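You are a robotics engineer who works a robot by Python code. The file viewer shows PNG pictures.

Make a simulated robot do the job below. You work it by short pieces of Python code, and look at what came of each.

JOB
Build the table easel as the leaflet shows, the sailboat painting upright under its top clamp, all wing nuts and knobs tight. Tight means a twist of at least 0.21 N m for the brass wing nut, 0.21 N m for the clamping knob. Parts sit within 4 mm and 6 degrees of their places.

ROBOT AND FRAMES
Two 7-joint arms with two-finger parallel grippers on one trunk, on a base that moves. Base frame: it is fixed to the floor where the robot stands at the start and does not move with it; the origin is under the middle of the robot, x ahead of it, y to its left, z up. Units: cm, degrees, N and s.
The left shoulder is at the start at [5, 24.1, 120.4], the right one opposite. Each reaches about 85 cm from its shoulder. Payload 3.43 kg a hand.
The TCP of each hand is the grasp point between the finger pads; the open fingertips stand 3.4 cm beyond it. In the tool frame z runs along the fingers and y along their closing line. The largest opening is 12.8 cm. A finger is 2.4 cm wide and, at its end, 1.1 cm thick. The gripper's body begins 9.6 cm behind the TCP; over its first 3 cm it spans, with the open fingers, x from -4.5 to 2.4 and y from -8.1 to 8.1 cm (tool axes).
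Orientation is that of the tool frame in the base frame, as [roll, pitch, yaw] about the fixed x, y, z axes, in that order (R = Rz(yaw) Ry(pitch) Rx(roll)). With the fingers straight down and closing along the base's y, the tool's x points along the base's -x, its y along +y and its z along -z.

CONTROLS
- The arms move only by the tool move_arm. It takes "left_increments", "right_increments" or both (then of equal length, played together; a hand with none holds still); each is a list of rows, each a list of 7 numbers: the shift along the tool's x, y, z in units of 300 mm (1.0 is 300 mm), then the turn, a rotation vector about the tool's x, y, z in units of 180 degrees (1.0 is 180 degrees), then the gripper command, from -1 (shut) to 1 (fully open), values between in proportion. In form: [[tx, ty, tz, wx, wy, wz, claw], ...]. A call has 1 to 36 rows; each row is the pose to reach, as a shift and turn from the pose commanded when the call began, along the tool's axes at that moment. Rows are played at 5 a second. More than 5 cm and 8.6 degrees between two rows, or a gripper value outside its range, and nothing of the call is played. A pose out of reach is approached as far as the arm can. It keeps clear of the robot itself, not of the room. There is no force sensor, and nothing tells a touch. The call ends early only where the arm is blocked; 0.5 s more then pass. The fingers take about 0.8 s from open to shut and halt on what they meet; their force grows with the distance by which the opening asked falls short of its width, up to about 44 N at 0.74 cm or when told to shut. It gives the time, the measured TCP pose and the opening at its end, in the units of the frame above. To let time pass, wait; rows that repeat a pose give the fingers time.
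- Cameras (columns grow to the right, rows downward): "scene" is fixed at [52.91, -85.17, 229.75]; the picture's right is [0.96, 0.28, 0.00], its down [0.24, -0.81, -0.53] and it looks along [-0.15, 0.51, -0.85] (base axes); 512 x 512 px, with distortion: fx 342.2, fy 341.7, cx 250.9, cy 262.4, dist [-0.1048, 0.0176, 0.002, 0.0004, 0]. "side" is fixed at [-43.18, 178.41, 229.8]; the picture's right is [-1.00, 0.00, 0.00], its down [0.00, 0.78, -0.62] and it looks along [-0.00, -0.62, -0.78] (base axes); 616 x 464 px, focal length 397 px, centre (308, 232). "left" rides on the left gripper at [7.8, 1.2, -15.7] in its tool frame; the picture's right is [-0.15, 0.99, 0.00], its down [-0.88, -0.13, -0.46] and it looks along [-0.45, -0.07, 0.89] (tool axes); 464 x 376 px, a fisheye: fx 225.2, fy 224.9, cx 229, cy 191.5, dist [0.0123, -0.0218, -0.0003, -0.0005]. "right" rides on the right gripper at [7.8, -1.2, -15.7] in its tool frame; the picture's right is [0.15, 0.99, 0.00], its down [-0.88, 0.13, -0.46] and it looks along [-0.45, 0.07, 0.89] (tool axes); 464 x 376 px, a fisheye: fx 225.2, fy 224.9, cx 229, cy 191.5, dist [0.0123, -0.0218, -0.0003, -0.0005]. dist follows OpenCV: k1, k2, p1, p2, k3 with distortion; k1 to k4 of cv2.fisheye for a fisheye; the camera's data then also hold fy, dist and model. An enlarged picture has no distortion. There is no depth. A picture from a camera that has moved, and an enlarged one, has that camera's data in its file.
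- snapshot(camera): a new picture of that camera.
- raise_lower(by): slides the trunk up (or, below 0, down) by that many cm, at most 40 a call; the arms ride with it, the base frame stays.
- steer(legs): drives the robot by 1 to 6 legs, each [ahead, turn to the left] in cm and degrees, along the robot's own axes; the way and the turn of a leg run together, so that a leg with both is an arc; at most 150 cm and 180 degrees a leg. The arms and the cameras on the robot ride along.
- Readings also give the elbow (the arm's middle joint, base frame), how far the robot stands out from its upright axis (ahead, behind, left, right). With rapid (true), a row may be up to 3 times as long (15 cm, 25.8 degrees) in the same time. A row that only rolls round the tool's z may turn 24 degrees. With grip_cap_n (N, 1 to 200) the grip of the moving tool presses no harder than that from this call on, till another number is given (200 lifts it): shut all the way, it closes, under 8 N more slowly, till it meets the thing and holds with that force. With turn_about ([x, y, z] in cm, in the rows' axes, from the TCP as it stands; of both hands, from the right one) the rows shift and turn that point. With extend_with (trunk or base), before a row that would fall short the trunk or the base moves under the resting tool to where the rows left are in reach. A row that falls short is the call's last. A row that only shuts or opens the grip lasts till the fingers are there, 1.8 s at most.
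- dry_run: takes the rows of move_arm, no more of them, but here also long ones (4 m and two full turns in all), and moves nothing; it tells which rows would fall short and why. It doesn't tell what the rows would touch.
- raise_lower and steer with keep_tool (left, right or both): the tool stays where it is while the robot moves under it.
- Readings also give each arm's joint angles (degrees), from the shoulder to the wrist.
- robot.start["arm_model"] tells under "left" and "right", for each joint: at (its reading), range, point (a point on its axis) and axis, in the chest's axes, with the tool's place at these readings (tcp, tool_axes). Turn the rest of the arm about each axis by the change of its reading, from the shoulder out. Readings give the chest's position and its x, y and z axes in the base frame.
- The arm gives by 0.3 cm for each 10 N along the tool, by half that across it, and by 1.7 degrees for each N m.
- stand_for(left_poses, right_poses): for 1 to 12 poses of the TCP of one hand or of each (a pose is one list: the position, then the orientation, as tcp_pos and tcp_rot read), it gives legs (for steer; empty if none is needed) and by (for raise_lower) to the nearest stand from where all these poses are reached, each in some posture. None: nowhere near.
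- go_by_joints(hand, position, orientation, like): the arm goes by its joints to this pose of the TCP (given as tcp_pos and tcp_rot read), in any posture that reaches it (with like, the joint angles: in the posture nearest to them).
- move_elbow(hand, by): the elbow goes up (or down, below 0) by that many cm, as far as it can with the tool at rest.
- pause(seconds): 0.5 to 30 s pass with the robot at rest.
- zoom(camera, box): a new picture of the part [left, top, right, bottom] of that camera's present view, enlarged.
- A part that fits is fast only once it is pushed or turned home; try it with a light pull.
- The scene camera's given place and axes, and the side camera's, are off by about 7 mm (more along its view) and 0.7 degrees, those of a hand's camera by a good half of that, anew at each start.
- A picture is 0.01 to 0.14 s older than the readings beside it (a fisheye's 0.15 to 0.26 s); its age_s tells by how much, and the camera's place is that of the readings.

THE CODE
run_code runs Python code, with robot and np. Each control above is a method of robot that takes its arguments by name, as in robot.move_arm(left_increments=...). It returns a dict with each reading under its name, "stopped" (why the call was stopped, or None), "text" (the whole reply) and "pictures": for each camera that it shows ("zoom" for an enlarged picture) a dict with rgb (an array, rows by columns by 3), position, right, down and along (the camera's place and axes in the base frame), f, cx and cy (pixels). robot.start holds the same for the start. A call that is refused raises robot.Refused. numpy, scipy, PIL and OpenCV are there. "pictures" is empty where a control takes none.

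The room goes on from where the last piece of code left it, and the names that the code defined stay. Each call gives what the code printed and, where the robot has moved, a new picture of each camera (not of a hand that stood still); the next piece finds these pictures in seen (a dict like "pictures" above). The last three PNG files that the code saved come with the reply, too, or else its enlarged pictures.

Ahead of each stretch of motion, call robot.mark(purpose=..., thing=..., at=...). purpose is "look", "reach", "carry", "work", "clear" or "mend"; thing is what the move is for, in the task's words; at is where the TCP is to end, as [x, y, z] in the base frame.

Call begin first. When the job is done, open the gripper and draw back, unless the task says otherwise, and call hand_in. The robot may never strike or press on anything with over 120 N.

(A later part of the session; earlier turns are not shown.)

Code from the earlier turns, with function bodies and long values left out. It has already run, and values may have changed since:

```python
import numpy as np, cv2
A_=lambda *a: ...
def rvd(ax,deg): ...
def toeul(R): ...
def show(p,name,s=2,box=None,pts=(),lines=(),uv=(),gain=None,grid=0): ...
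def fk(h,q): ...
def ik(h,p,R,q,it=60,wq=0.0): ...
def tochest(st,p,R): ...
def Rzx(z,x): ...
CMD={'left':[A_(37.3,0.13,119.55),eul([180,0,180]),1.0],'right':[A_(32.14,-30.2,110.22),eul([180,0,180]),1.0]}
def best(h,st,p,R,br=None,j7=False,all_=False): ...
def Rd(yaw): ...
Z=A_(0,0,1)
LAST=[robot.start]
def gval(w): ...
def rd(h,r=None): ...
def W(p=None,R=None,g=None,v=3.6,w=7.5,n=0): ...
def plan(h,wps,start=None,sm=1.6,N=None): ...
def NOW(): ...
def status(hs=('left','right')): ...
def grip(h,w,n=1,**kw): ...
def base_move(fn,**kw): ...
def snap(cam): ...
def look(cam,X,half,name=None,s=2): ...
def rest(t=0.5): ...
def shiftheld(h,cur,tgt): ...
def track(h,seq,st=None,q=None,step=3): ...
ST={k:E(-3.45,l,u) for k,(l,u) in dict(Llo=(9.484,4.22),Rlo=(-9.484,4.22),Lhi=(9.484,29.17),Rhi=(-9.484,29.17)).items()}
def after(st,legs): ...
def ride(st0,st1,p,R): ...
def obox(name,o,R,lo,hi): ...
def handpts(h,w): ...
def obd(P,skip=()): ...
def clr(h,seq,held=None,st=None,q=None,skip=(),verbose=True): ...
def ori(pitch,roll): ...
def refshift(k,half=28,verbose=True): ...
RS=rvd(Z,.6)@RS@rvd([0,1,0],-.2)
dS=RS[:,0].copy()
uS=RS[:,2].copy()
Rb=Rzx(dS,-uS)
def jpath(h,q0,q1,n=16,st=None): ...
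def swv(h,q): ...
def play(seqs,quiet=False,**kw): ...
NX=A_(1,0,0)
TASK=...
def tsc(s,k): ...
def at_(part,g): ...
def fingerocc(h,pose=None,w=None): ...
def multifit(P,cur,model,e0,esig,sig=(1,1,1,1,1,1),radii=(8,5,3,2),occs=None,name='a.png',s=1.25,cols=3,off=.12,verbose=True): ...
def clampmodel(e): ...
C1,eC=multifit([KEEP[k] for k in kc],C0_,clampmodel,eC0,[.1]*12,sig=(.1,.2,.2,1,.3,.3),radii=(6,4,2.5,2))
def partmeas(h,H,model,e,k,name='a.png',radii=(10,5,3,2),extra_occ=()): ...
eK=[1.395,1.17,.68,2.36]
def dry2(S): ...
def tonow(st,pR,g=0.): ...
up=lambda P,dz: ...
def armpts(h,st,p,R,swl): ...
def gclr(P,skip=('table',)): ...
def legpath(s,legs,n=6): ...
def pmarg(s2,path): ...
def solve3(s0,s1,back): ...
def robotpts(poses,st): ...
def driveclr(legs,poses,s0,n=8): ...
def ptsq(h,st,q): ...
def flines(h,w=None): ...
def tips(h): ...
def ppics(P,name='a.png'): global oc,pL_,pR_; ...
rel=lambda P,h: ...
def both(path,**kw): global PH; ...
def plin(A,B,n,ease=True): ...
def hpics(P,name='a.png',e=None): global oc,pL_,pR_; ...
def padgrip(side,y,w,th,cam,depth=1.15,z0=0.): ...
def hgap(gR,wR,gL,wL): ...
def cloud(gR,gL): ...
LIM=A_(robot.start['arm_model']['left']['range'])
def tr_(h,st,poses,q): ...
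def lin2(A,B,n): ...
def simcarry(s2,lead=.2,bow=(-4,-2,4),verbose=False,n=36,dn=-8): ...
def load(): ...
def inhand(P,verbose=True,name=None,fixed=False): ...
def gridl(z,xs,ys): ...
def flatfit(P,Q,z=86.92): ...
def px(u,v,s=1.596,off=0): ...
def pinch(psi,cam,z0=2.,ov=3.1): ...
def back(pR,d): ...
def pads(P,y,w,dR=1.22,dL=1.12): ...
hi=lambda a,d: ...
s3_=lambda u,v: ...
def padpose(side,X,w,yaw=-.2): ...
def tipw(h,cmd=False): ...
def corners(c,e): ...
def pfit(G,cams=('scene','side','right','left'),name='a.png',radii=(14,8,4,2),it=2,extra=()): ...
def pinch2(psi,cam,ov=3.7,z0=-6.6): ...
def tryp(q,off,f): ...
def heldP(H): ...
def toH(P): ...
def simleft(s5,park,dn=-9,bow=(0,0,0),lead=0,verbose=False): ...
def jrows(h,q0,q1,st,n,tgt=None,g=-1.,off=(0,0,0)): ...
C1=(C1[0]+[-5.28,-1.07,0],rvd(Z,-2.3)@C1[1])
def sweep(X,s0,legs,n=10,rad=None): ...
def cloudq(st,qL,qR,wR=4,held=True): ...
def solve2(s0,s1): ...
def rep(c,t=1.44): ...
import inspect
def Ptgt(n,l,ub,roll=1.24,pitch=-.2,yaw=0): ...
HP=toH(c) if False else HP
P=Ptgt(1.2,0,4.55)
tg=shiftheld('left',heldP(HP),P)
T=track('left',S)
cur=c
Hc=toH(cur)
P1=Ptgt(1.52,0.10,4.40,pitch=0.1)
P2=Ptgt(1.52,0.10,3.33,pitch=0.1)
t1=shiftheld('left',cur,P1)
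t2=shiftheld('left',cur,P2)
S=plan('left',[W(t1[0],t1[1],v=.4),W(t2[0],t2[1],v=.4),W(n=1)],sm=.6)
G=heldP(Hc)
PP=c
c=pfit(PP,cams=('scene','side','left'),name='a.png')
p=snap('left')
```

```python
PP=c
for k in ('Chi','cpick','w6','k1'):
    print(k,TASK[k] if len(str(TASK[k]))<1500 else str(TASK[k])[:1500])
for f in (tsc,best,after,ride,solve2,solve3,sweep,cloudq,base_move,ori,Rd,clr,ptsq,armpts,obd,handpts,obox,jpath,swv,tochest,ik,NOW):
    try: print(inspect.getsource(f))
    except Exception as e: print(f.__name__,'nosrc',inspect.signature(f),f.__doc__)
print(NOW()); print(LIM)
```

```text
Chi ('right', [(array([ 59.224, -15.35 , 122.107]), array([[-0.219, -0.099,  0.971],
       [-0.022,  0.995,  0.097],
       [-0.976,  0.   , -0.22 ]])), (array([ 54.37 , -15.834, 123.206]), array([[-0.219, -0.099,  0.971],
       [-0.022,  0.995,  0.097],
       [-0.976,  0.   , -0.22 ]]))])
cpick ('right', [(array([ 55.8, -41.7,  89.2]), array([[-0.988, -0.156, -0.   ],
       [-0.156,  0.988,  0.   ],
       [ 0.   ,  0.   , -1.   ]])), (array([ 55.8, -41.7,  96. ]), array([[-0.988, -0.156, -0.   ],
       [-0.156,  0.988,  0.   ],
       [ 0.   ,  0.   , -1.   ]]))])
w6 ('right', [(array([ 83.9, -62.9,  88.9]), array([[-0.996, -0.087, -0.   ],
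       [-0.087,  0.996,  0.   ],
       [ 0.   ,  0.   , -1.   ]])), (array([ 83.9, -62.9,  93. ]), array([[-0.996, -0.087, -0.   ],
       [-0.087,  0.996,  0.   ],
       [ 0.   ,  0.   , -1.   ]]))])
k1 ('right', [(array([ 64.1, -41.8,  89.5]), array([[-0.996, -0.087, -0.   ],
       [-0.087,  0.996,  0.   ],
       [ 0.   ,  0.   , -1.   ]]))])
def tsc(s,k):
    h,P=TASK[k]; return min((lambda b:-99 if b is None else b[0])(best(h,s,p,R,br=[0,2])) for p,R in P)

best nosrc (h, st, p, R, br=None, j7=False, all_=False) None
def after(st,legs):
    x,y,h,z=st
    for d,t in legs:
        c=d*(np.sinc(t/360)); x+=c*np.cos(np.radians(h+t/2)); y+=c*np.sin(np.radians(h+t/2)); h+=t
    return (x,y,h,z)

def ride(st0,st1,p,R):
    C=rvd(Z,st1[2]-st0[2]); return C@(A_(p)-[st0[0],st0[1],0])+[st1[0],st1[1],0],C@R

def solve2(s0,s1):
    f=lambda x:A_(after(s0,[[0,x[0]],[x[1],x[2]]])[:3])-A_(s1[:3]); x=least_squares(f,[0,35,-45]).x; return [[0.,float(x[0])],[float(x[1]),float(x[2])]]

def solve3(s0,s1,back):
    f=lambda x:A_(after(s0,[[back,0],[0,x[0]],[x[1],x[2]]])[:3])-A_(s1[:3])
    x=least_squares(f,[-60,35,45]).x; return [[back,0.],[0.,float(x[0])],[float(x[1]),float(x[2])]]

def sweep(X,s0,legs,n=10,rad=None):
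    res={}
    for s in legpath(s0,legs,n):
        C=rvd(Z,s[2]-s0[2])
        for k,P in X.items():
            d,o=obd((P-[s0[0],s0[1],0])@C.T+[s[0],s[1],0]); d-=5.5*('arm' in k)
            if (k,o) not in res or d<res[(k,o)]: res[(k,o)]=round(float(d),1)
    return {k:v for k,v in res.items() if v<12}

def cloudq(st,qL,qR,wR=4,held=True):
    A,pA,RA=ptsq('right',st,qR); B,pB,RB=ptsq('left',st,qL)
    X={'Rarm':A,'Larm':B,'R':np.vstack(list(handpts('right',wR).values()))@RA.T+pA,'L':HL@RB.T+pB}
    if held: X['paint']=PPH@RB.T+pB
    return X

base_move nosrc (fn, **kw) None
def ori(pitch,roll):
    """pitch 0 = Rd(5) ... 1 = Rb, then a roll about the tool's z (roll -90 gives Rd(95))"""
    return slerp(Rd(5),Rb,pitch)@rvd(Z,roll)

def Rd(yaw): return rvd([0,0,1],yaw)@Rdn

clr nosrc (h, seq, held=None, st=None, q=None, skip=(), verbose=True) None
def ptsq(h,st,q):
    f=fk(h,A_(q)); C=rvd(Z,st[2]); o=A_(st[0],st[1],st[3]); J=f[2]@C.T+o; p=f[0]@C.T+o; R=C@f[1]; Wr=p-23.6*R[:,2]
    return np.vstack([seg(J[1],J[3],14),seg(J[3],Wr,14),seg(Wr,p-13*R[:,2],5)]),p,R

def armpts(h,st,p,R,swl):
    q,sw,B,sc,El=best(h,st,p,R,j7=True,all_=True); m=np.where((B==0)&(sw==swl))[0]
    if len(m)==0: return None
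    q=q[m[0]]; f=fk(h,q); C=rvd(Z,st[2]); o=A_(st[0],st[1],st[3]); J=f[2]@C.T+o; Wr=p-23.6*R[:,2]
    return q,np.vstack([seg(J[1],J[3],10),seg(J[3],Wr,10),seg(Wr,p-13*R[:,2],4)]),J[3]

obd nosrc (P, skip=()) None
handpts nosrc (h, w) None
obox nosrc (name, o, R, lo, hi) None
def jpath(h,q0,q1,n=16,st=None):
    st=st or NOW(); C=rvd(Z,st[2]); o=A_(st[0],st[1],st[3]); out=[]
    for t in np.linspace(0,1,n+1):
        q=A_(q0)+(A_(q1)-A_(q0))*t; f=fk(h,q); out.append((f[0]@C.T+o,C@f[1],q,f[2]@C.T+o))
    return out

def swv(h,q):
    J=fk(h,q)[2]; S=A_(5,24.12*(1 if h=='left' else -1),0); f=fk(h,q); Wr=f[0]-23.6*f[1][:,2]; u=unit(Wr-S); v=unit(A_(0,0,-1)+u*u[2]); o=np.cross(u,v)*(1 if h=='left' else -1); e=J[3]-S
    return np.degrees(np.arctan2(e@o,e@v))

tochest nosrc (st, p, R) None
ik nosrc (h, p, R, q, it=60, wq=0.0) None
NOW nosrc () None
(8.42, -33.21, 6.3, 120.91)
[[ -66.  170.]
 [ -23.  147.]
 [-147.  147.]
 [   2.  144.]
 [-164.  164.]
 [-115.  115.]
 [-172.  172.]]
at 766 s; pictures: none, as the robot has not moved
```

```python
print(Rd(187).round(2),Rd(5).round(2),Rb.round(2))
gc=at_(C1,(A_(1.6-3.4,0,0),Rzx(NX,-Z))); print(gc, at_(C1,(A_(1.6-3.4,0,0),Rzx(NX,Z))))
TASK['cpick']=('right',[(A_(50.5,-42.8,89.2),Rd(185.4)),(A_(50.5,-42.8,97),Rd(185.4))])
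TASK['w6']=('right',[(A_(77.43,-65.06,88.9),Rd(3)),(A_(77.43,-65.06,93),Rd(3))])
TASK['w6b']=('right',[(A_(82.9,-63.4,88.9),Rd(3)),(A_(82.9,-63.4,93),Rd(3))])
TASK['k2']=('right',[(A_(64.82,-43.32,90.3),Rd(9)),(A_(64.82,-43.32,94),Rd(9))])
import time; t0=time.time()
for leg in ([[0,0]],[[-8,20]],[[-12,25]],[[-12,15]],[[-16,20]],[[-8,30]],[[-5,30]]):
    s=after(NOW(),leg)
    print(leg,np.round(s,1),{k:round(float(tsc(s,k)),1) for k in ('cpick','Chi','w6','w6b','k2')},round(time.time()-t0,1))
```

```text
[[ 0.99  0.12  0.  ]
 [ 0.12 -0.99 -0.  ]
 [ 0.    0.   -1.  ]] [[-1.   -0.09 -0.  ]
 [-0.09  1.    0.  ]
 [ 0.    0.   -1.  ]] [[-0.22 -0.1   0.97]
 [-0.02  1.    0.1 ]
 [-0.98  0.   -0.22]]
(array([ 50.544, -42.756,  89.227]), array([[ 0.996,  0.094, -0.005],
       [ 0.094, -0.996, -0.004],
       [-0.006,  0.004, -1.   ]])) (array([ 50.544, -42.756,  89.227]), array([[-0.996, -0.094, -0.005],
       [-0.094,  0.996, -0.004],
       [ 0.006, -0.004, -1.   ]]))
[[0, 0]] [  8.4 -33.2   6.3 120.9] {'cpick': 31.3, 'Chi': 3.3, 'w6': -99.0, 'w6b': -99.0, 'k2': 34.3} 0.0
[[-8, 20]] [  0.8 -35.4  26.3 120.9] {'cpick': 30.0, 'Chi': 16.6, 'w6': -99.0, 'w6b': -99.0, 'k2': 34.2} 0.0
[[-12, 25]] [ -2.8 -37.   31.3 120.9] {'cpick': 33.5, 'Chi': 21.1, 'w6': -99.0, 'w6b': -99.0, 'k2': 33.8} 0.1
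[[-12, 15]] [ -3.2 -36.1  21.3 120.9] {'cpick': 33.0, 'Chi': 17.0, 'w6': -99.0, 'w6b': -99.0, 'k2': 34.0} 0.1
[[-16, 20]] [ -6.9 -37.7  26.3 120.9] {'cpick': 32.7, 'Chi': 20.4, 'w6': -99.0, 'w6b': -99.0, 'k2': 34.6} 0.1
[[-8, 30]] [  1.1 -36.1  36.3 120.9] {'cpick': 21.0, 'Chi': 19.6, 'w6': 34.7, 'w6b': -99.0, 'k2': 35.0} 0.1
[[-5, 30]] [  3.8 -35.   36.3 120.9] {'cpick': 14.6, 'Chi': 15.7, 'w6': 36.7, 'w6b': -99.0, 'k2': 33.9} 0.1
at 766 s; pictures: none, as the robot has not moved
```

```python
TASK['Chi']=('right',[(ST['Chi']+dS*1,Rb),(ST['Chi']-dS*4,Rb),(ST['Chi']-dS*7.5,Rb)])
res=[]
for d in (-16,-14,-12,-10,-8,-6,-4):
  for t in (20,25,30,35,40,45):
    for dz in (0,-4,4):
        s=after(NOW(),[[d,t]]); s=(s[0],s[1],s[2],s[3]+dz)
        m={k:round(float(tsc(s,k)),1) for k in ('cpick','Chi','w6','k2')}
        res.append((min(m.values()),d,t,dz,np.round(s,1),m))
res.sort(key=lambda r:-r[0])
for r in res[:14]: print(r)
res=[]
for x in (-6,-3,0,3,6):
  for y in (-34,-38,-42,-46,-50):
    for h in (20,27,34,41,48):
        s=(x,y,h,120.9)
        m={k:round(float(tsc(s,k)),1) for k in ('cpick','Chi','w6','k2','w6b')}
        res.append((min(list(m.values())[:4]),s,m))
res.sort(key=lambda r:-r[0])
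for r in res[:14]: print(r)
```

```text
(18.5, -8, 30, -4, array([  1.1, -36.1,  36.3, 116.9]), {'cpick': 21.5, 'Chi': 18.5, 'w6': 33.4, 'k2': 31.5})
(17.7, -8, 30, 0, array([  1.1, -36.1,  36.3, 120.9]), {'cpick': 21.0, 'Chi': 17.7, 'w6': 34.7, 'k2': 35.0})
(17.5, -10, 35, -4, array([ -0.6, -37.2,  41.3, 116.9]), {'cpick': 21.7, 'Chi': 17.5, 'w6': 33.2, 'k2': 26.6})
(17.5, -8, 25, -4, array([  0.9, -35.8,  31.3, 116.9]), {'cpick': 25.8, 'Chi': 17.5, 'w6': 30.3, 'k2': 31.1})
(17.3, -6, 25, -4, array([  2.8, -35.1,  31.3, 116.9]), {'cpick': 21.4, 'Chi': 17.3, 'w6': 32.6, 'k2': 31.5})
(17.2, -6, 30, -4, array([  2.9, -35.4,  36.3, 116.9]), {'cpick': 17.2, 'Chi': 17.2, 'w6': 34.9, 'k2': 29.1})
(16.9, -12, 40, -4, array([ -2.1, -38.4,  46.3, 116.9]), {'cpick': 22.0, 'Chi': 16.9, 'w6': 32.2, 'k2': 28.0})
(16.9, -8, 30, 4, array([  1.1, -36.1,  36.3, 124.9]), {'cpick': 21.6, 'Chi': 16.9, 'w6': 37.8, 'k2': 38.4})
(16.8, -8, 35, -4, array([  1.2, -36.4,  41.3, 116.9]), {'cpick': 17.4, 'Chi': 16.8, 'w6': 36.0, 'k2': 29.8})
(15.7, -10, 35, 0, array([ -0.6, -37.2,  41.3, 120.9]), {'cpick': 21.2, 'Chi': 15.7, 'w6': 34.2, 'k2': 34.6})
(15.6, -6, 25, 0, array([  2.8, -35.1,  31.3, 120.9]), {'cpick': 20.9, 'Chi': 15.6, 'w6': 35.2, 'k2': 35.0})
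(15.4, -8, 35, 0, array([  1.2, -36.4,  41.3, 120.9]), {'cpick': 16.9, 'Chi': 15.4, 'w6': 36.1, 'k2': 30.6})
(15.4, -4, 25, -4, array([  4.7, -34.5,  31.3, 116.9]), {'cpick': 17.0, 'Chi': 15.4, 'w6': 33.8, 'k2': 31.8})
(15.1, -6, 30, 0, array([  2.9, -35.4,  36.3, 120.9]), {'cpick': 16.7, 'Chi': 15.1, 'w6': 36.6, 'k2': 35.3})
(17.5, (0, -42, 41, 120.9), {'cpick': 24.0, 'Chi': 17.5, 'w6': 35.9, 'k2': 34.8, 'w6b': -99.0})
(17.0, (-3, -50, 48, 120.9), {'cpick': 29.6, 'Chi': 17.0, 'w6': 35.0, 'k2': 34.2, 'w6b': -99.0})
(16.9, (0, -38, 41, 120.9), {'cpick': 20.7, 'Chi': 16.9, 'w6': 35.1, 'k2': 35.0, 'w6b': -99.0})
(16.3, (-3, -46, 48, 120.9), {'cpick': 28.2, 'Chi': 16.3, 'w6': 34.6, 'k2': 34.5, 'w6b': -99.0})
(15.8, (0, -46, 48, 120.9), {'cpick': 22.1, 'Chi': 15.8, 'w6': 36.9, 'k2': 35.0, 'w6b': -99.0})
(15.8, (3, -34, 34, 120.9), {'cpick': 17.5, 'Chi': 15.8, 'w6': 35.9, 'k2': 35.2, 'w6b': -99.0})
(14.9, (0, -50, 48, 120.9), {'cpick': 26.8, 'Chi': 14.9, 'w6': 37.0, 'k2': 34.7, 'w6b': -99.0})
(14.8, (0, -42, 34, 120.9), {'cpick': 30.3, 'Chi': 14.8, 'w6': 33.7, 'k2': 34.3, 'w6b': -99.0})
(14.7, (-3, -42, 48, 120.9), {'cpick': 24.7, 'Chi': 14.7, 'w6': 33.6, 'k2': 33.6, 'w6b': -99.0})
(14.6, (0, -34, 41, 120.9), {'cpick': 18.5, 'Chi': 14.6, 'w6': 33.7, 'k2': 29.1, 'w6b': -99.0})
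(14.6, (3, -38, 41, 120.9), {'cpick': 14.6, 'Chi': 15.6, 'w6': 37.0, 'k2': 31.2, 'w6b': -99.0})
(14.5, (3, -42, 41, 120.9), {'cpick': 18.0, 'Chi': 14.5, 'w6': 37.3, 'k2': 35.3, 'w6b': -99.0})
(14.1, (0, -42, 48, 120.9), {'cpick': 18.4, 'Chi': 14.1, 'w6': 37.0, 'k2': 27.9, 'w6b': -99.0})
(14.1, (3, -38, 34, 120.9), {'cpick': 20.4, 'Chi': 14.1, 'w6': 36.7, 'k2': 35.1, 'w6b': -99.0})
at 766 s; pictures: none, as the robot has not moved
```

```python
print(toeul(CMD['right'][1]), eC, eK)
```

```text
[179.9   0.2 -84.5] [3.194 1.606 2.186 3.288 4.489 1.15  1.883 1.505 1.395 0.747 3.493 0.364] [1.395, 1.17, 0.68, 2.36]
at 766 s; pictures: none, as the robot has not moved
```

```python
def simseq(s,q0,start):
    Ch=ST['Chi']; out=[]
    legs=[('cpick',[W(A_(50.5,-42.8,97),Rd(185.4)),W(A_(50.5,-42.8,89.2))]),
     ('Chi',[W(A_(50.5,-42.8,98)),W(A_(46,-33,114),ori(.5,-90)),W(Ch-dS*7,Rb),W(Ch+dS*0,Rb)]),
     ('w6',[W(Ch-dS*7),W(A_(50,-40,115),ori(.5,0)),W(A_(77.43,-65.06,96),Rd(3)),W(A_(77.43,-65.06,88.9))]),
     ('Chi',[W(A_(77.43,-65.06,96)),W(A_(50,-40,115),ori(.5,0)),W(Ch-dS*7,Rb),W(Ch-dS*2)]),
     ('k2',[W(Ch-dS*7),W(A_(50,-38,112),ori(.5,0)),W(A_(64.8,-43.3,96),Rd(9)),W(A_(64.8,-43.3,90.3))]),
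     ('Chi',[W(A_(64.8,-43.3,97)),W(A_(52,-40,108),ori(.33,-96)),W(A_(46,-28,119),ori(.67,-192)),W(Ch-dS*6,ori(1,-288)),W(Ch-dS*3.5)])]
    q=A_(q0)
    for n,w in legs:
        S=plan('right',w,start=start); T=track('right',S,st=s,q=q); q=T[-1,:7]; start=list(S[-1])
        m=np.minimum(T[:,:7]-LIM[:,0],LIM[:,1]-T[:,:7]).min(0)
        print(n,len(S),'q',q.round(0),'margin',m.round(0),'err',T[:,7].max().round(2),'swv',round(swv('right',q)))
for leg in ([[-8,30]],[[-8,26]],[[-10,34]]):
    s=after(NOW(),leg); print(leg,np.round(s,1))
    q=A_(LAST[0]['right_joint angles'])
    for t in np.linspace(0,1,16)[1:]:
        q,n=ik('right',*tochest(after(NOW(),[[leg[0][0]*t,leg[0][1]*t]]),*CMD['right'][:2]),q,it=15)
    print('after keep_tool',q.round(0),n)
    simseq(s,q,CMD['right'])
```

```text
[[-8, 30]] [  1.1 -36.1  36.3 120.9]
after keep_tool [ 93. 100. -85. 121.  94. -97. -38.] 6.478671669315029e-05
cpick 16 q [  81.   77.  -96.  121.   80.  -78. -104.] margin [77. 47. 51. 20. 70. 18. 67.] err 0.02 swv 96
Chi 32 q [ 114.   24. -106.  106.   36. -104.  105.] margin [53. 44. 41.  1. 73.  1. 64.] err 0.2 swv 111
w6 25 q [  84.   62. -105.   30.  107.  -77.   -1.] margin [49. 44. 41.  2. 57.  1. 60.] err 0.11 swv 109
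Chi 24 q [ 119.   21. -110.  108.   42. -105.  110.] margin [46. 43. 37.  2. 58.  2. 59.] err 0.01 swv 117
k2 18 q [  94.   67. -108.   87.   92.  -76.   48.] margin [49. 43. 38.  1. 71.  2. 58.] err 0.02 swv 102
Chi 44 q [ 134.   14. -124.  110.   56.  -95. -167.] margin [35. 36. 23.  8. 71.  4.  5.] err 0.02 swv 135
[[-8, 26]] [  0.9 -35.8  32.3 120.9]
after keep_tool [ 93.  93. -86. 118.  93. -96. -38.] 4.520686655569281e-05
cpick 16 q [  80.   71.  -95.  117.   81.  -79. -106.] margin [77. 54. 52. 24. 71. 19. 66.] err 0.02 swv 95
Chi 32 q [ 109.   20. -100.  102.   32. -104.  101.] margin [59. 41. 47.  4. 74.  1. 66.] err 0.26 swv 106
w6 25 q [ 80.  50. -94.  14. 100. -81.  -7.] margin [55. 41. 47.  5. 64.  1. 64.] err 0.2 swv 101
Chi 24 q [ 115.   18. -105.  105.   38. -104.  106.] margin [54. 40. 42.  5. 65.  2. 63.] err 0.01 swv 113
k2 18 q [ 87.  60. -98.  83.  90. -79.  46.] margin [54. 40. 43.  5. 73.  2. 62.] err 0.02 swv 97
Chi 44 q [ 131.   11. -121.  107.   54.  -94. -169.] margin [38. 33. 26. 11. 73.  4.  3.] err 0.02 swv 134
[[-10, 34]] [ -0.6 -37.1  40.3 120.9]
after keep_tool [ 93. 104. -85. 119.  93. -97. -40.] 8.236131736085097e-05
cpick 16 q [  81.   81.  -97.  120.   81.  -77. -106.] margin [77. 44. 50. 22. 71. 18. 66.] err 0.02 swv 97
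Chi 32 q [ 114.   29. -107.  106.   35. -104.  104.] margin [54. 49. 40.  2. 73.  1. 66.] err 0.26 swv 109
w6 25 q [  83.   63. -108.   23.  112.  -78.   -5.] margin [47. 49. 37.  2. 52.  1. 61.] err 0.15 swv 114
Chi 24 q [ 120.   26. -113.  108.   42. -104.  110.] margin [42. 47. 34.  2. 54.  3. 59.] err 0.02 swv 117
k2 18 q [  98.   70. -113.   86.   94.  -74.   46.] margin [47. 47. 34.  2. 70.  3. 58.] err 0.02 swv 104
Chi 44 q [ 135.   18. -127.  110.   55.  -95. -167.] margin [35. 40. 20.  9. 69.  5.  5.] err 0.02 swv 135
at 766 s; pictures: none, as the robot has not moved
```

```python
for leg in ([[-8,30]],[[-10,34]],[[-12,25]]):
  s=after(NOW(),leg); print(leg,np.round(s,1))
  for off in (7,3.5,0):
    q,sw,B,sc,El=best('right',s,ST['Chi']-dS*off,Rb,j7=True,all_=True)
    m=(B==0)
    print(' off',off,[(int(a),b[[1,3,5]].round().astype(int).tolist()) for a,b in zip(sw[m],q[m]) if a%20==0 and 10<a<150])
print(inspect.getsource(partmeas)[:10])
# reach limit for w6
for leg in ([[-8,30]],[[-10,34]],[[-10,30]],[[-8,26]]):
    s=after(NOW(),leg); C=rvd(Z,s[2]); Sh=C@A_(5,-24.12,0)+[s[0],s[1],s[3]]
    print(leg,Sh.round(1),np.linalg.norm(A_(77.43,-65.06,88.9+23.6)-Sh).round(1))
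f=fk('right',np.zeros(7)); print(f[2])
```

```text
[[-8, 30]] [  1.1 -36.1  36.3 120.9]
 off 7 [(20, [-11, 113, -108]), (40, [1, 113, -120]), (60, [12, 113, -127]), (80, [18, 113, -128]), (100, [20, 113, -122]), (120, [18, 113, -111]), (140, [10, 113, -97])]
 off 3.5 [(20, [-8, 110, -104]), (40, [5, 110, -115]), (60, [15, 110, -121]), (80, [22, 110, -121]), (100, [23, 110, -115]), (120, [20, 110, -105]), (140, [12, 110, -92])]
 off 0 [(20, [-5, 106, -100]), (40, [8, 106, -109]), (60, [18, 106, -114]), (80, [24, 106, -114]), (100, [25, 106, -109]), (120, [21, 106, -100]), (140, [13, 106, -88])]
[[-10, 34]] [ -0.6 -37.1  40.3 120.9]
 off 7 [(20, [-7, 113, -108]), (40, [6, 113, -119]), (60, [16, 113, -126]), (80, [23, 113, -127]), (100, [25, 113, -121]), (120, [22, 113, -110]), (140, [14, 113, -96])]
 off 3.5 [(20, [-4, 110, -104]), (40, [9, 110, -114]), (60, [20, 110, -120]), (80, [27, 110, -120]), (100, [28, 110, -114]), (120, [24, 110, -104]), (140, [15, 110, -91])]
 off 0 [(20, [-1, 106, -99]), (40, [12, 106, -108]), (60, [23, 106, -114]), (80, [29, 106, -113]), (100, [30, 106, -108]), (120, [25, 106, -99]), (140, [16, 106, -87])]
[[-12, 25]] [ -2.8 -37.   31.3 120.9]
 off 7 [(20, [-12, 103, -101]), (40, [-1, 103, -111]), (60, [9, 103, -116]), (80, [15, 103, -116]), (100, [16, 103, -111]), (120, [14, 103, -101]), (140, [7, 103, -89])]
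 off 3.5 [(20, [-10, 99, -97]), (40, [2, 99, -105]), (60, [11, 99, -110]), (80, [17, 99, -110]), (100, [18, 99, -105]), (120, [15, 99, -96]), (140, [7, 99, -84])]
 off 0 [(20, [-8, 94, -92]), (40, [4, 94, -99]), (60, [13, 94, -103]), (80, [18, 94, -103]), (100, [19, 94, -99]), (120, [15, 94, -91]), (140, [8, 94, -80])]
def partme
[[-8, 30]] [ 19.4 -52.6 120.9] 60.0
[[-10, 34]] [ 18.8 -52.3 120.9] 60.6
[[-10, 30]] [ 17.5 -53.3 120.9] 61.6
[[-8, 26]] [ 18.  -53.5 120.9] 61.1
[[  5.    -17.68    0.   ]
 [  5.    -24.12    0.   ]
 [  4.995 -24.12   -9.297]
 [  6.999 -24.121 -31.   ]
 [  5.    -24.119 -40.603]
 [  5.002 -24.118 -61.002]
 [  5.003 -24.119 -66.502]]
at 766 s; pictures: none, as the robot has not moved
```

```python
p0,R0,g0=CMD['left']
p1=p0-R0[:,2]*7; p2=p1-R0[:,2]*5+A_(-6,0,1)
S=plan('left',[W(p0-R0[:,2]*2,v=1.2),W(p1,v=2.2),W(p2,g=gval(7))],sm=1.0)
for s in S: print((RS.T@(s[0]-p0)).round(2),round(s[2],2))
T=track('left',S); print(T[-1].round(0),T[:,7].max()); print(dry2({'left':S}))
print(g0,gval(2.4),gval(7))
```

```text
[0.   0.46 0.2 ] -0.62
[0.   1.45 0.62] -0.62
[0.   2.92 1.25] -0.62
[0.   4.74 2.03] -0.62
[-0.47  6.6   2.78] -0.57
[-2.56  8.64  3.45] -0.32
[-4.93 10.68  4.08] -0.04
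[-6.04 11.63  4.38] 0.09
[ 63.  62. -50.  61. -40. 105. -74.   0.] 0.005645762923744561
every row is in reach
-0.625 -0.625 0.09375
at 766 s; pictures: scene, side
```

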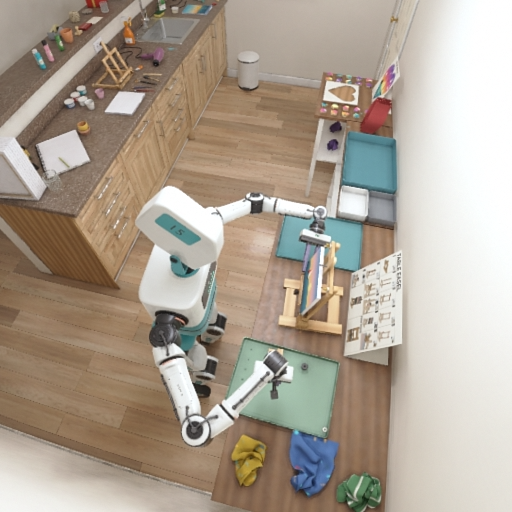

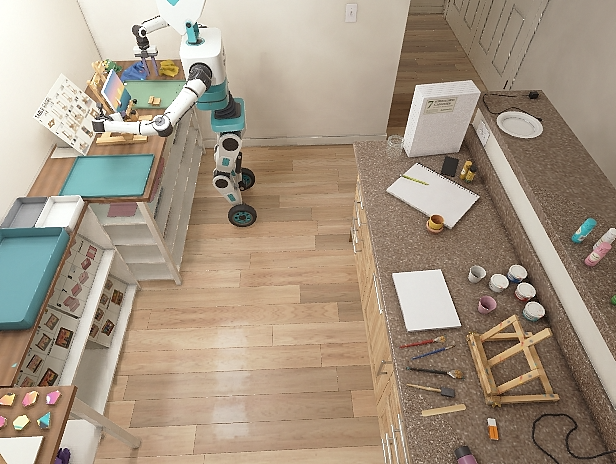

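```python
robot.mark(purpose='clear',thing='sailboat painting',at=p2.round(1).tolist())
play({'left':S}); rest()
c=pfit(PP,cams=('scene','side'),name='a.png'); rep(c,1.44); PP=c
print(refshift('Ctop'))
obox('paint',PP[0],PP[1],[0,-11.45,-8.9],[1.45,11.45,8.9])
st=NOW(); qL=A_(LAST[0]['left_joint angles']); qR=A_(LAST[0]['right_joint angles'])
X=cloudq(st,qL,qR,held=False); X={k:v for k,v in X.items() if k[0]=='L'}
print(sweep(X,st,[[-8,30]]))
print({k:v for k,v in LAST[0].items() if k not in('pictures','text')})
```

```text
left t 768.4 pos [ 50.92   6.61 109.48] err(tool) [ 0.029  0.091 -0.187] [0.11 0.09 0.18] w 6.96 q [ 63  62 -48  61 -40 106 -74] chest z 120.91
face centre (n l u) [ 1.51  0.03 12.05] turn [1.14 0.42 0.09] back corners [[2.87, 11.63, 3.38], [2.9, -11.22, 2.92], [3.0, 11.28, 21.15], [3.03, -11.58, 20.7]]
Ctop shift (n,l,u) [-0.022 -0.001  0.005] [0.98, 0.98] 0.1
[-0.022 -0.001  0.005]
{('L', 'paint'): 11.6}
{'stopped': None, 'clock': 768.9, 'left_tcp_pos': [50.94, 6.61, 109.48], 'left_tcp_rot': [150.7, -64.0, -57.7], 'left_gripper_width': 6.96, 'left_joint angles': [62.7, 62.1, -48.6, 60.5, -40.5, 105.6, -74.0], 'left_elbow': [22.63, 19.38, 115.07], 'right_tcp_pos': [52.67, -55.52, 101.0], 'right_tcp_rot': [179.9, 0.2, -84.5], 'right_gripper_width': 3.96, 'right_joint angles': [92.4, 59.8, -86.1, 113.2, 93.6, -94.9, -35.6], 'right_elbow': [35.92, -80.37, 121.83], 'trunk travel left (down, up)': [-38.1, 2.0], 'robot x, y, heading': [8.29, -33.28, 6.3], 'stands out': [54.9, 28.0, 61.4, 56.2], 'chest position': [8.42, -33.21, 120.91], 'chest axes': [[0.994, 0.1097, 0.0], [-0.1097, 0.994, 0.0], [0.0, 0.0, 1.0]]}
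at 769 s; pictures: scene, left, side, a.png
```

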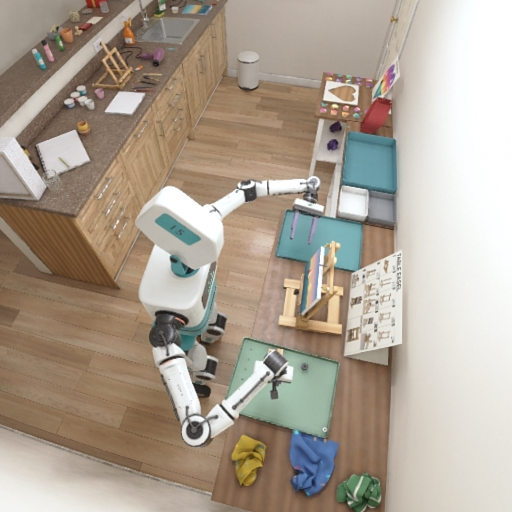

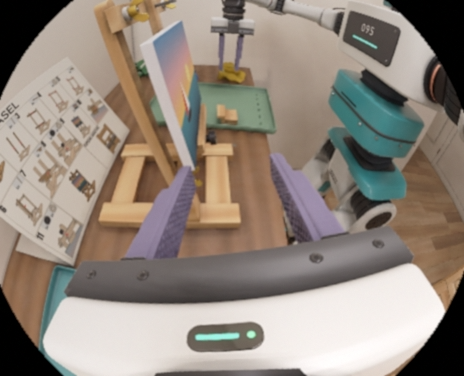

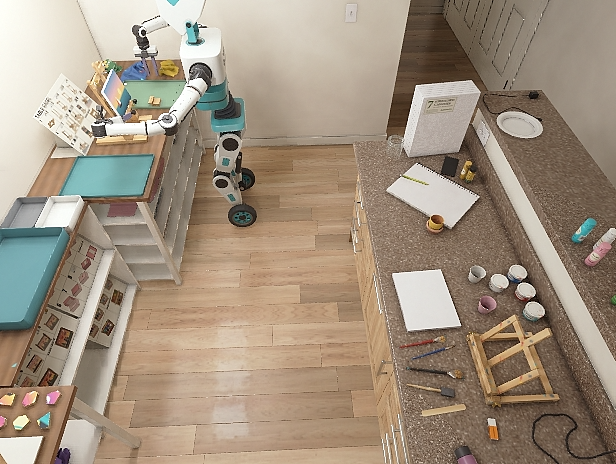

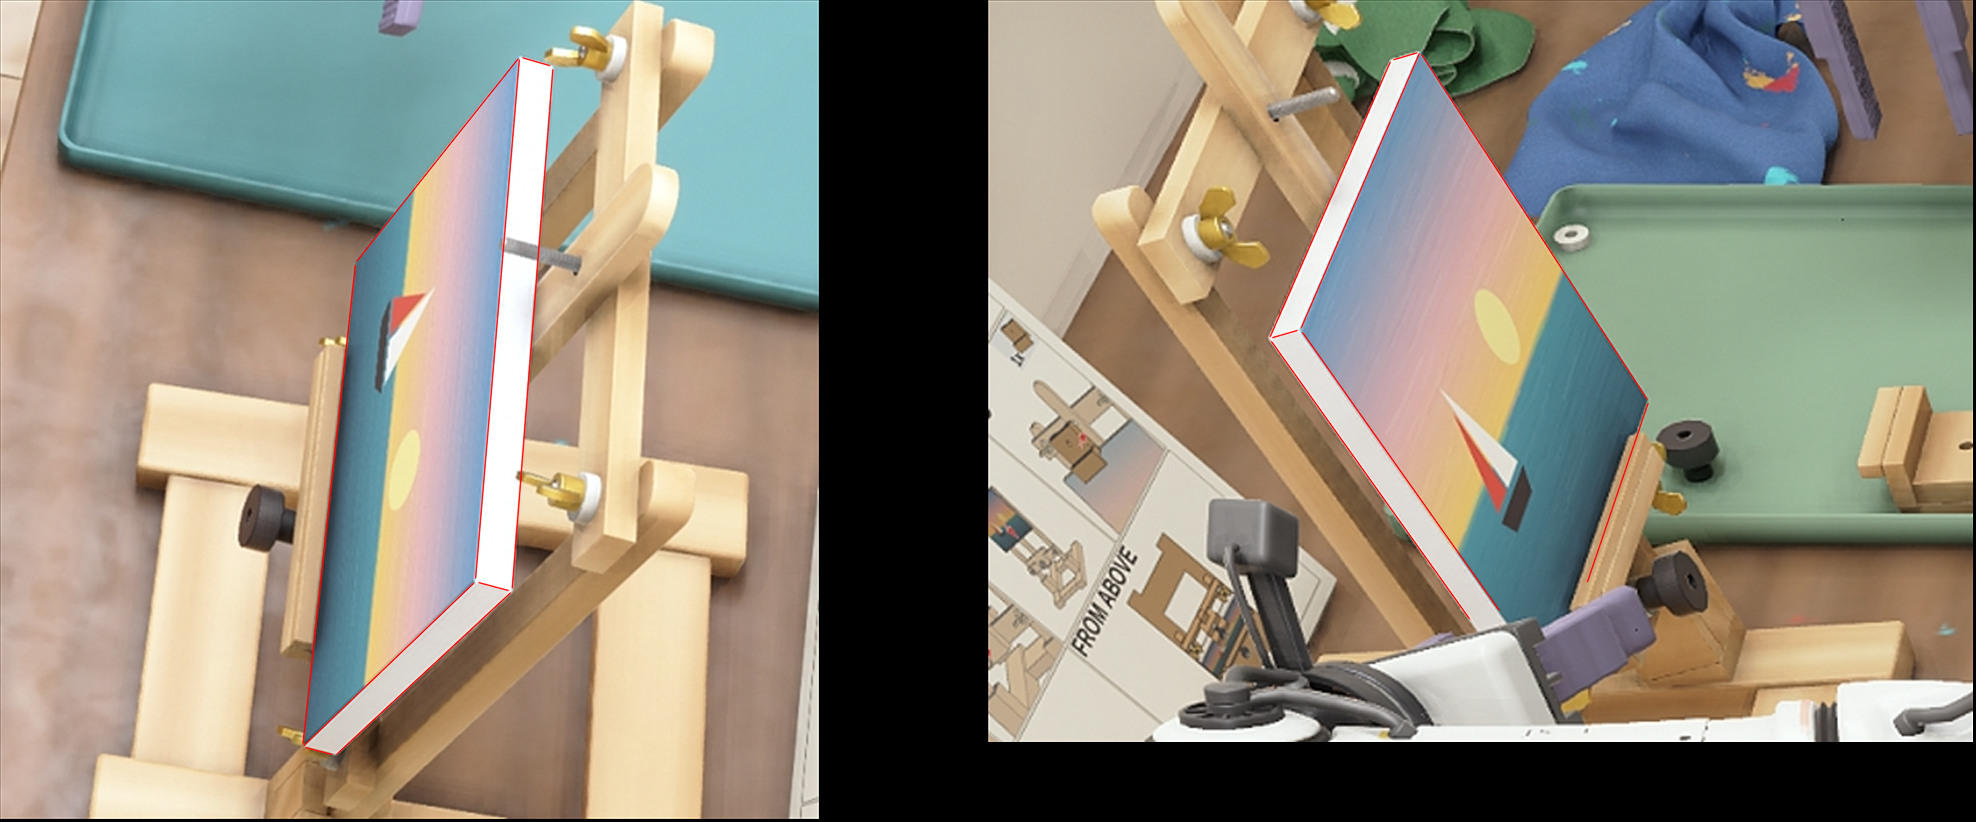

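```python
robot.mark(purpose='reach',thing='top clamp',at=CMD['right'][0].round(1).tolist())
r=base_move(robot.steer,legs=[[-8,30]],keep_tool='right')
print(NOW()); status(); print(LAST[0]['stopped'],LAST[0]['robot x, y, heading'],LAST[0]['right_elbow'])
print(refshift('Ctop'))
p=look('scene',A_(62,-50,86),70); show(p,'a.png',2)
p=look('side',A_(58,-48,87),34); show(p,'b.png',2)
```

```text
None [0.96, -35.59, 37.3] [1.17, -36.23, 120.97] [54.9, 28.0, 61.4, 60.8]
(1.17, -36.23, 37.3, 120.97)
left t 774.1 pos [ 17.48  19.9  109.54] err(tool) [0. 0. 0.] [0. 0. 0.] w 6.96 q [ 62  62 -48  60 -41 106 -74] chest z 120.97
right t 774.1 pos [ 53.1  -54.9  101.03] err(tool) [0. 0. 0.] [0. 0. 0.] w 3.96 q [ 89 100 -82 120  94 -96 -39] chest z 120.97
None [0.96, -35.59, 37.3] [35.44, -79.27, 121.27]
Ctop shift (n,l,u) [-0.022  0.     0.005] [0.98, 0.98] 0.1
[-0.022  0.     0.005]
at 774 s; pictures: scene, right, left, side, a.png, b.png
```

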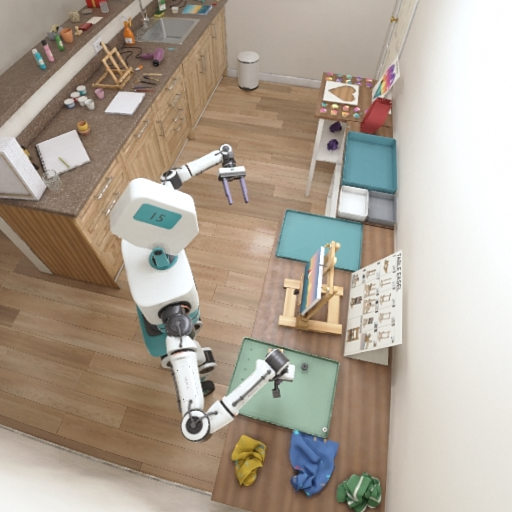

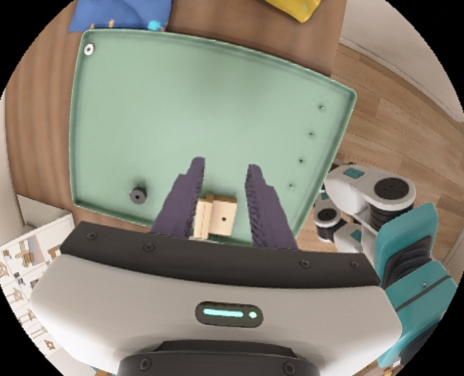

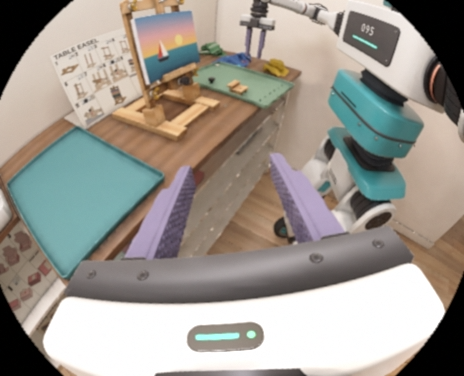

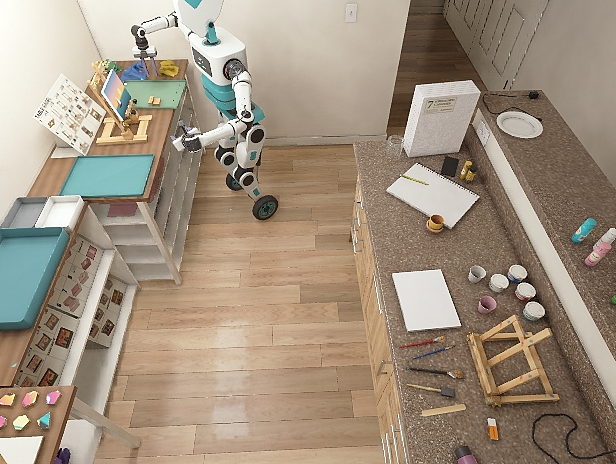

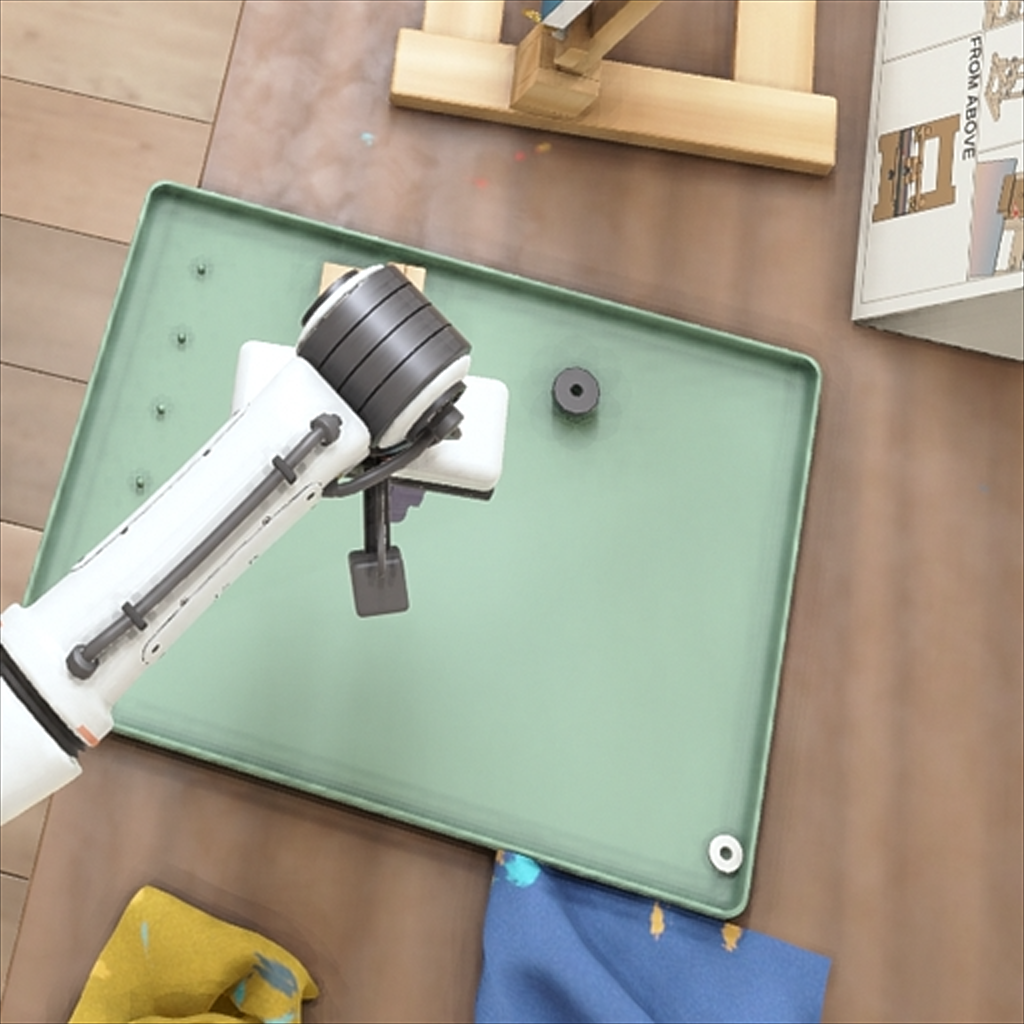

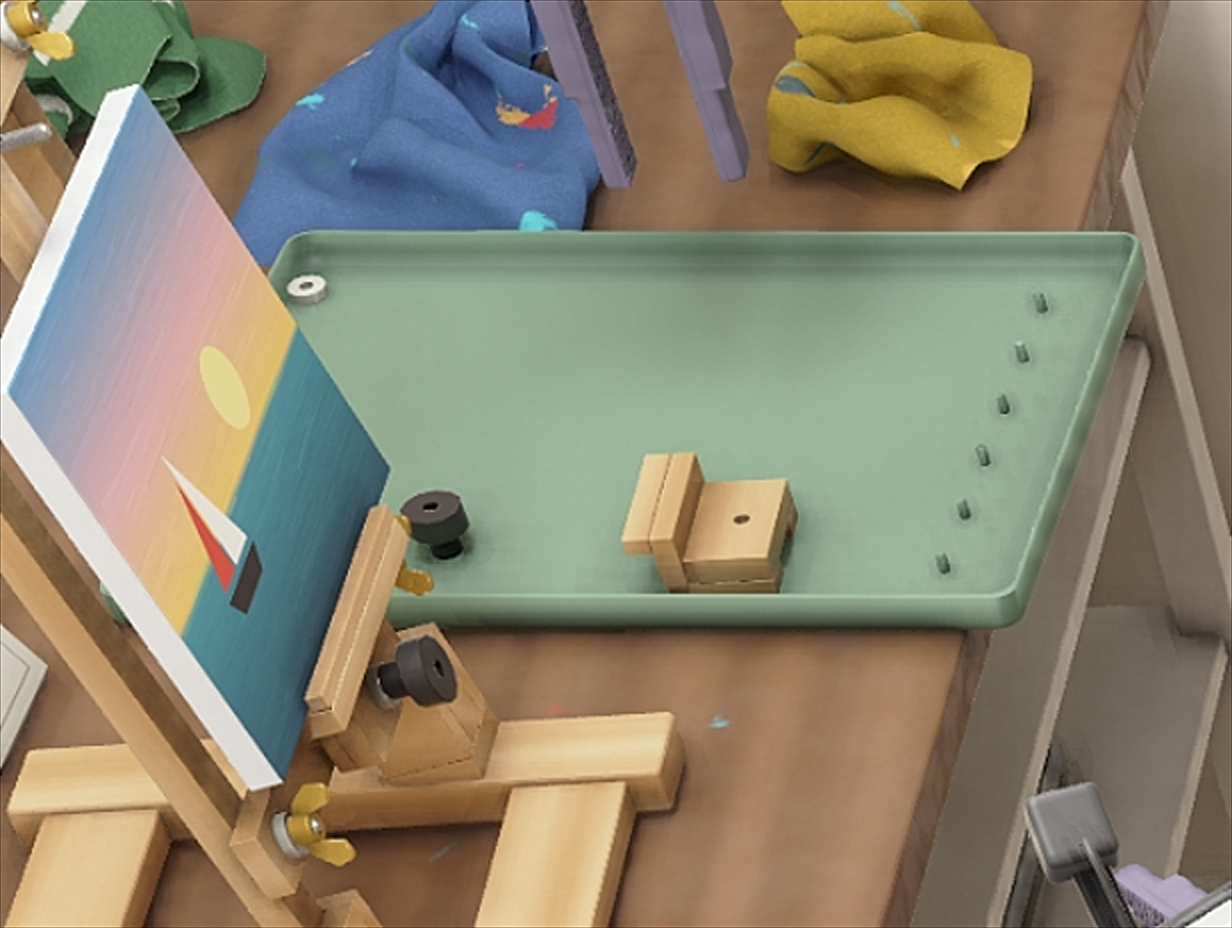

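```python
P=[look('right',C1[0],40),look('side',C1[0],10)]
oc=[fingerocc('right')]
c,_=multifit(P,C1,clampmodel,eC,[.001]*len(eC),sig=(.5,.5,.1,2,.3,.3),occs=[oc,oc],radii=(14,8,4,2.5),name='a.png',s=1.6,cols=2)
print(c[0],c[1].round(3), C1[0])
print('yaw',np.degrees(np.arctan2(-c[1][1,2],-c[1][0,2])))
p=look('right',A_(51,-40,86.5),45); 
ln=[np.array([[x,y,z] for x in np.linspace(45,57,8)]) for y,z in((-37.55,87),(-38.2,87),(-38.6,85.5))]
show(p,'b.png',2,lines=ln)
```

```text
pose [-0.034 -0.072  0.016  0.492  0.122  0.014] sizes [3.19 1.61 2.19 3.29 4.49 1.15 1.88 1.51 1.39 0.75 3.49 0.36] offsets [-0.01 -0.13  0.09]
[ 50.511 -42.693  87.461] [[-0.003  0.086 -0.996]
 [-0.004 -0.996 -0.085]
 [-1.     0.004  0.004]] [ 50.534 -42.763  87.427]
yaw 4.904756248369153
at 774 s; pictures: a.png, b.png
```

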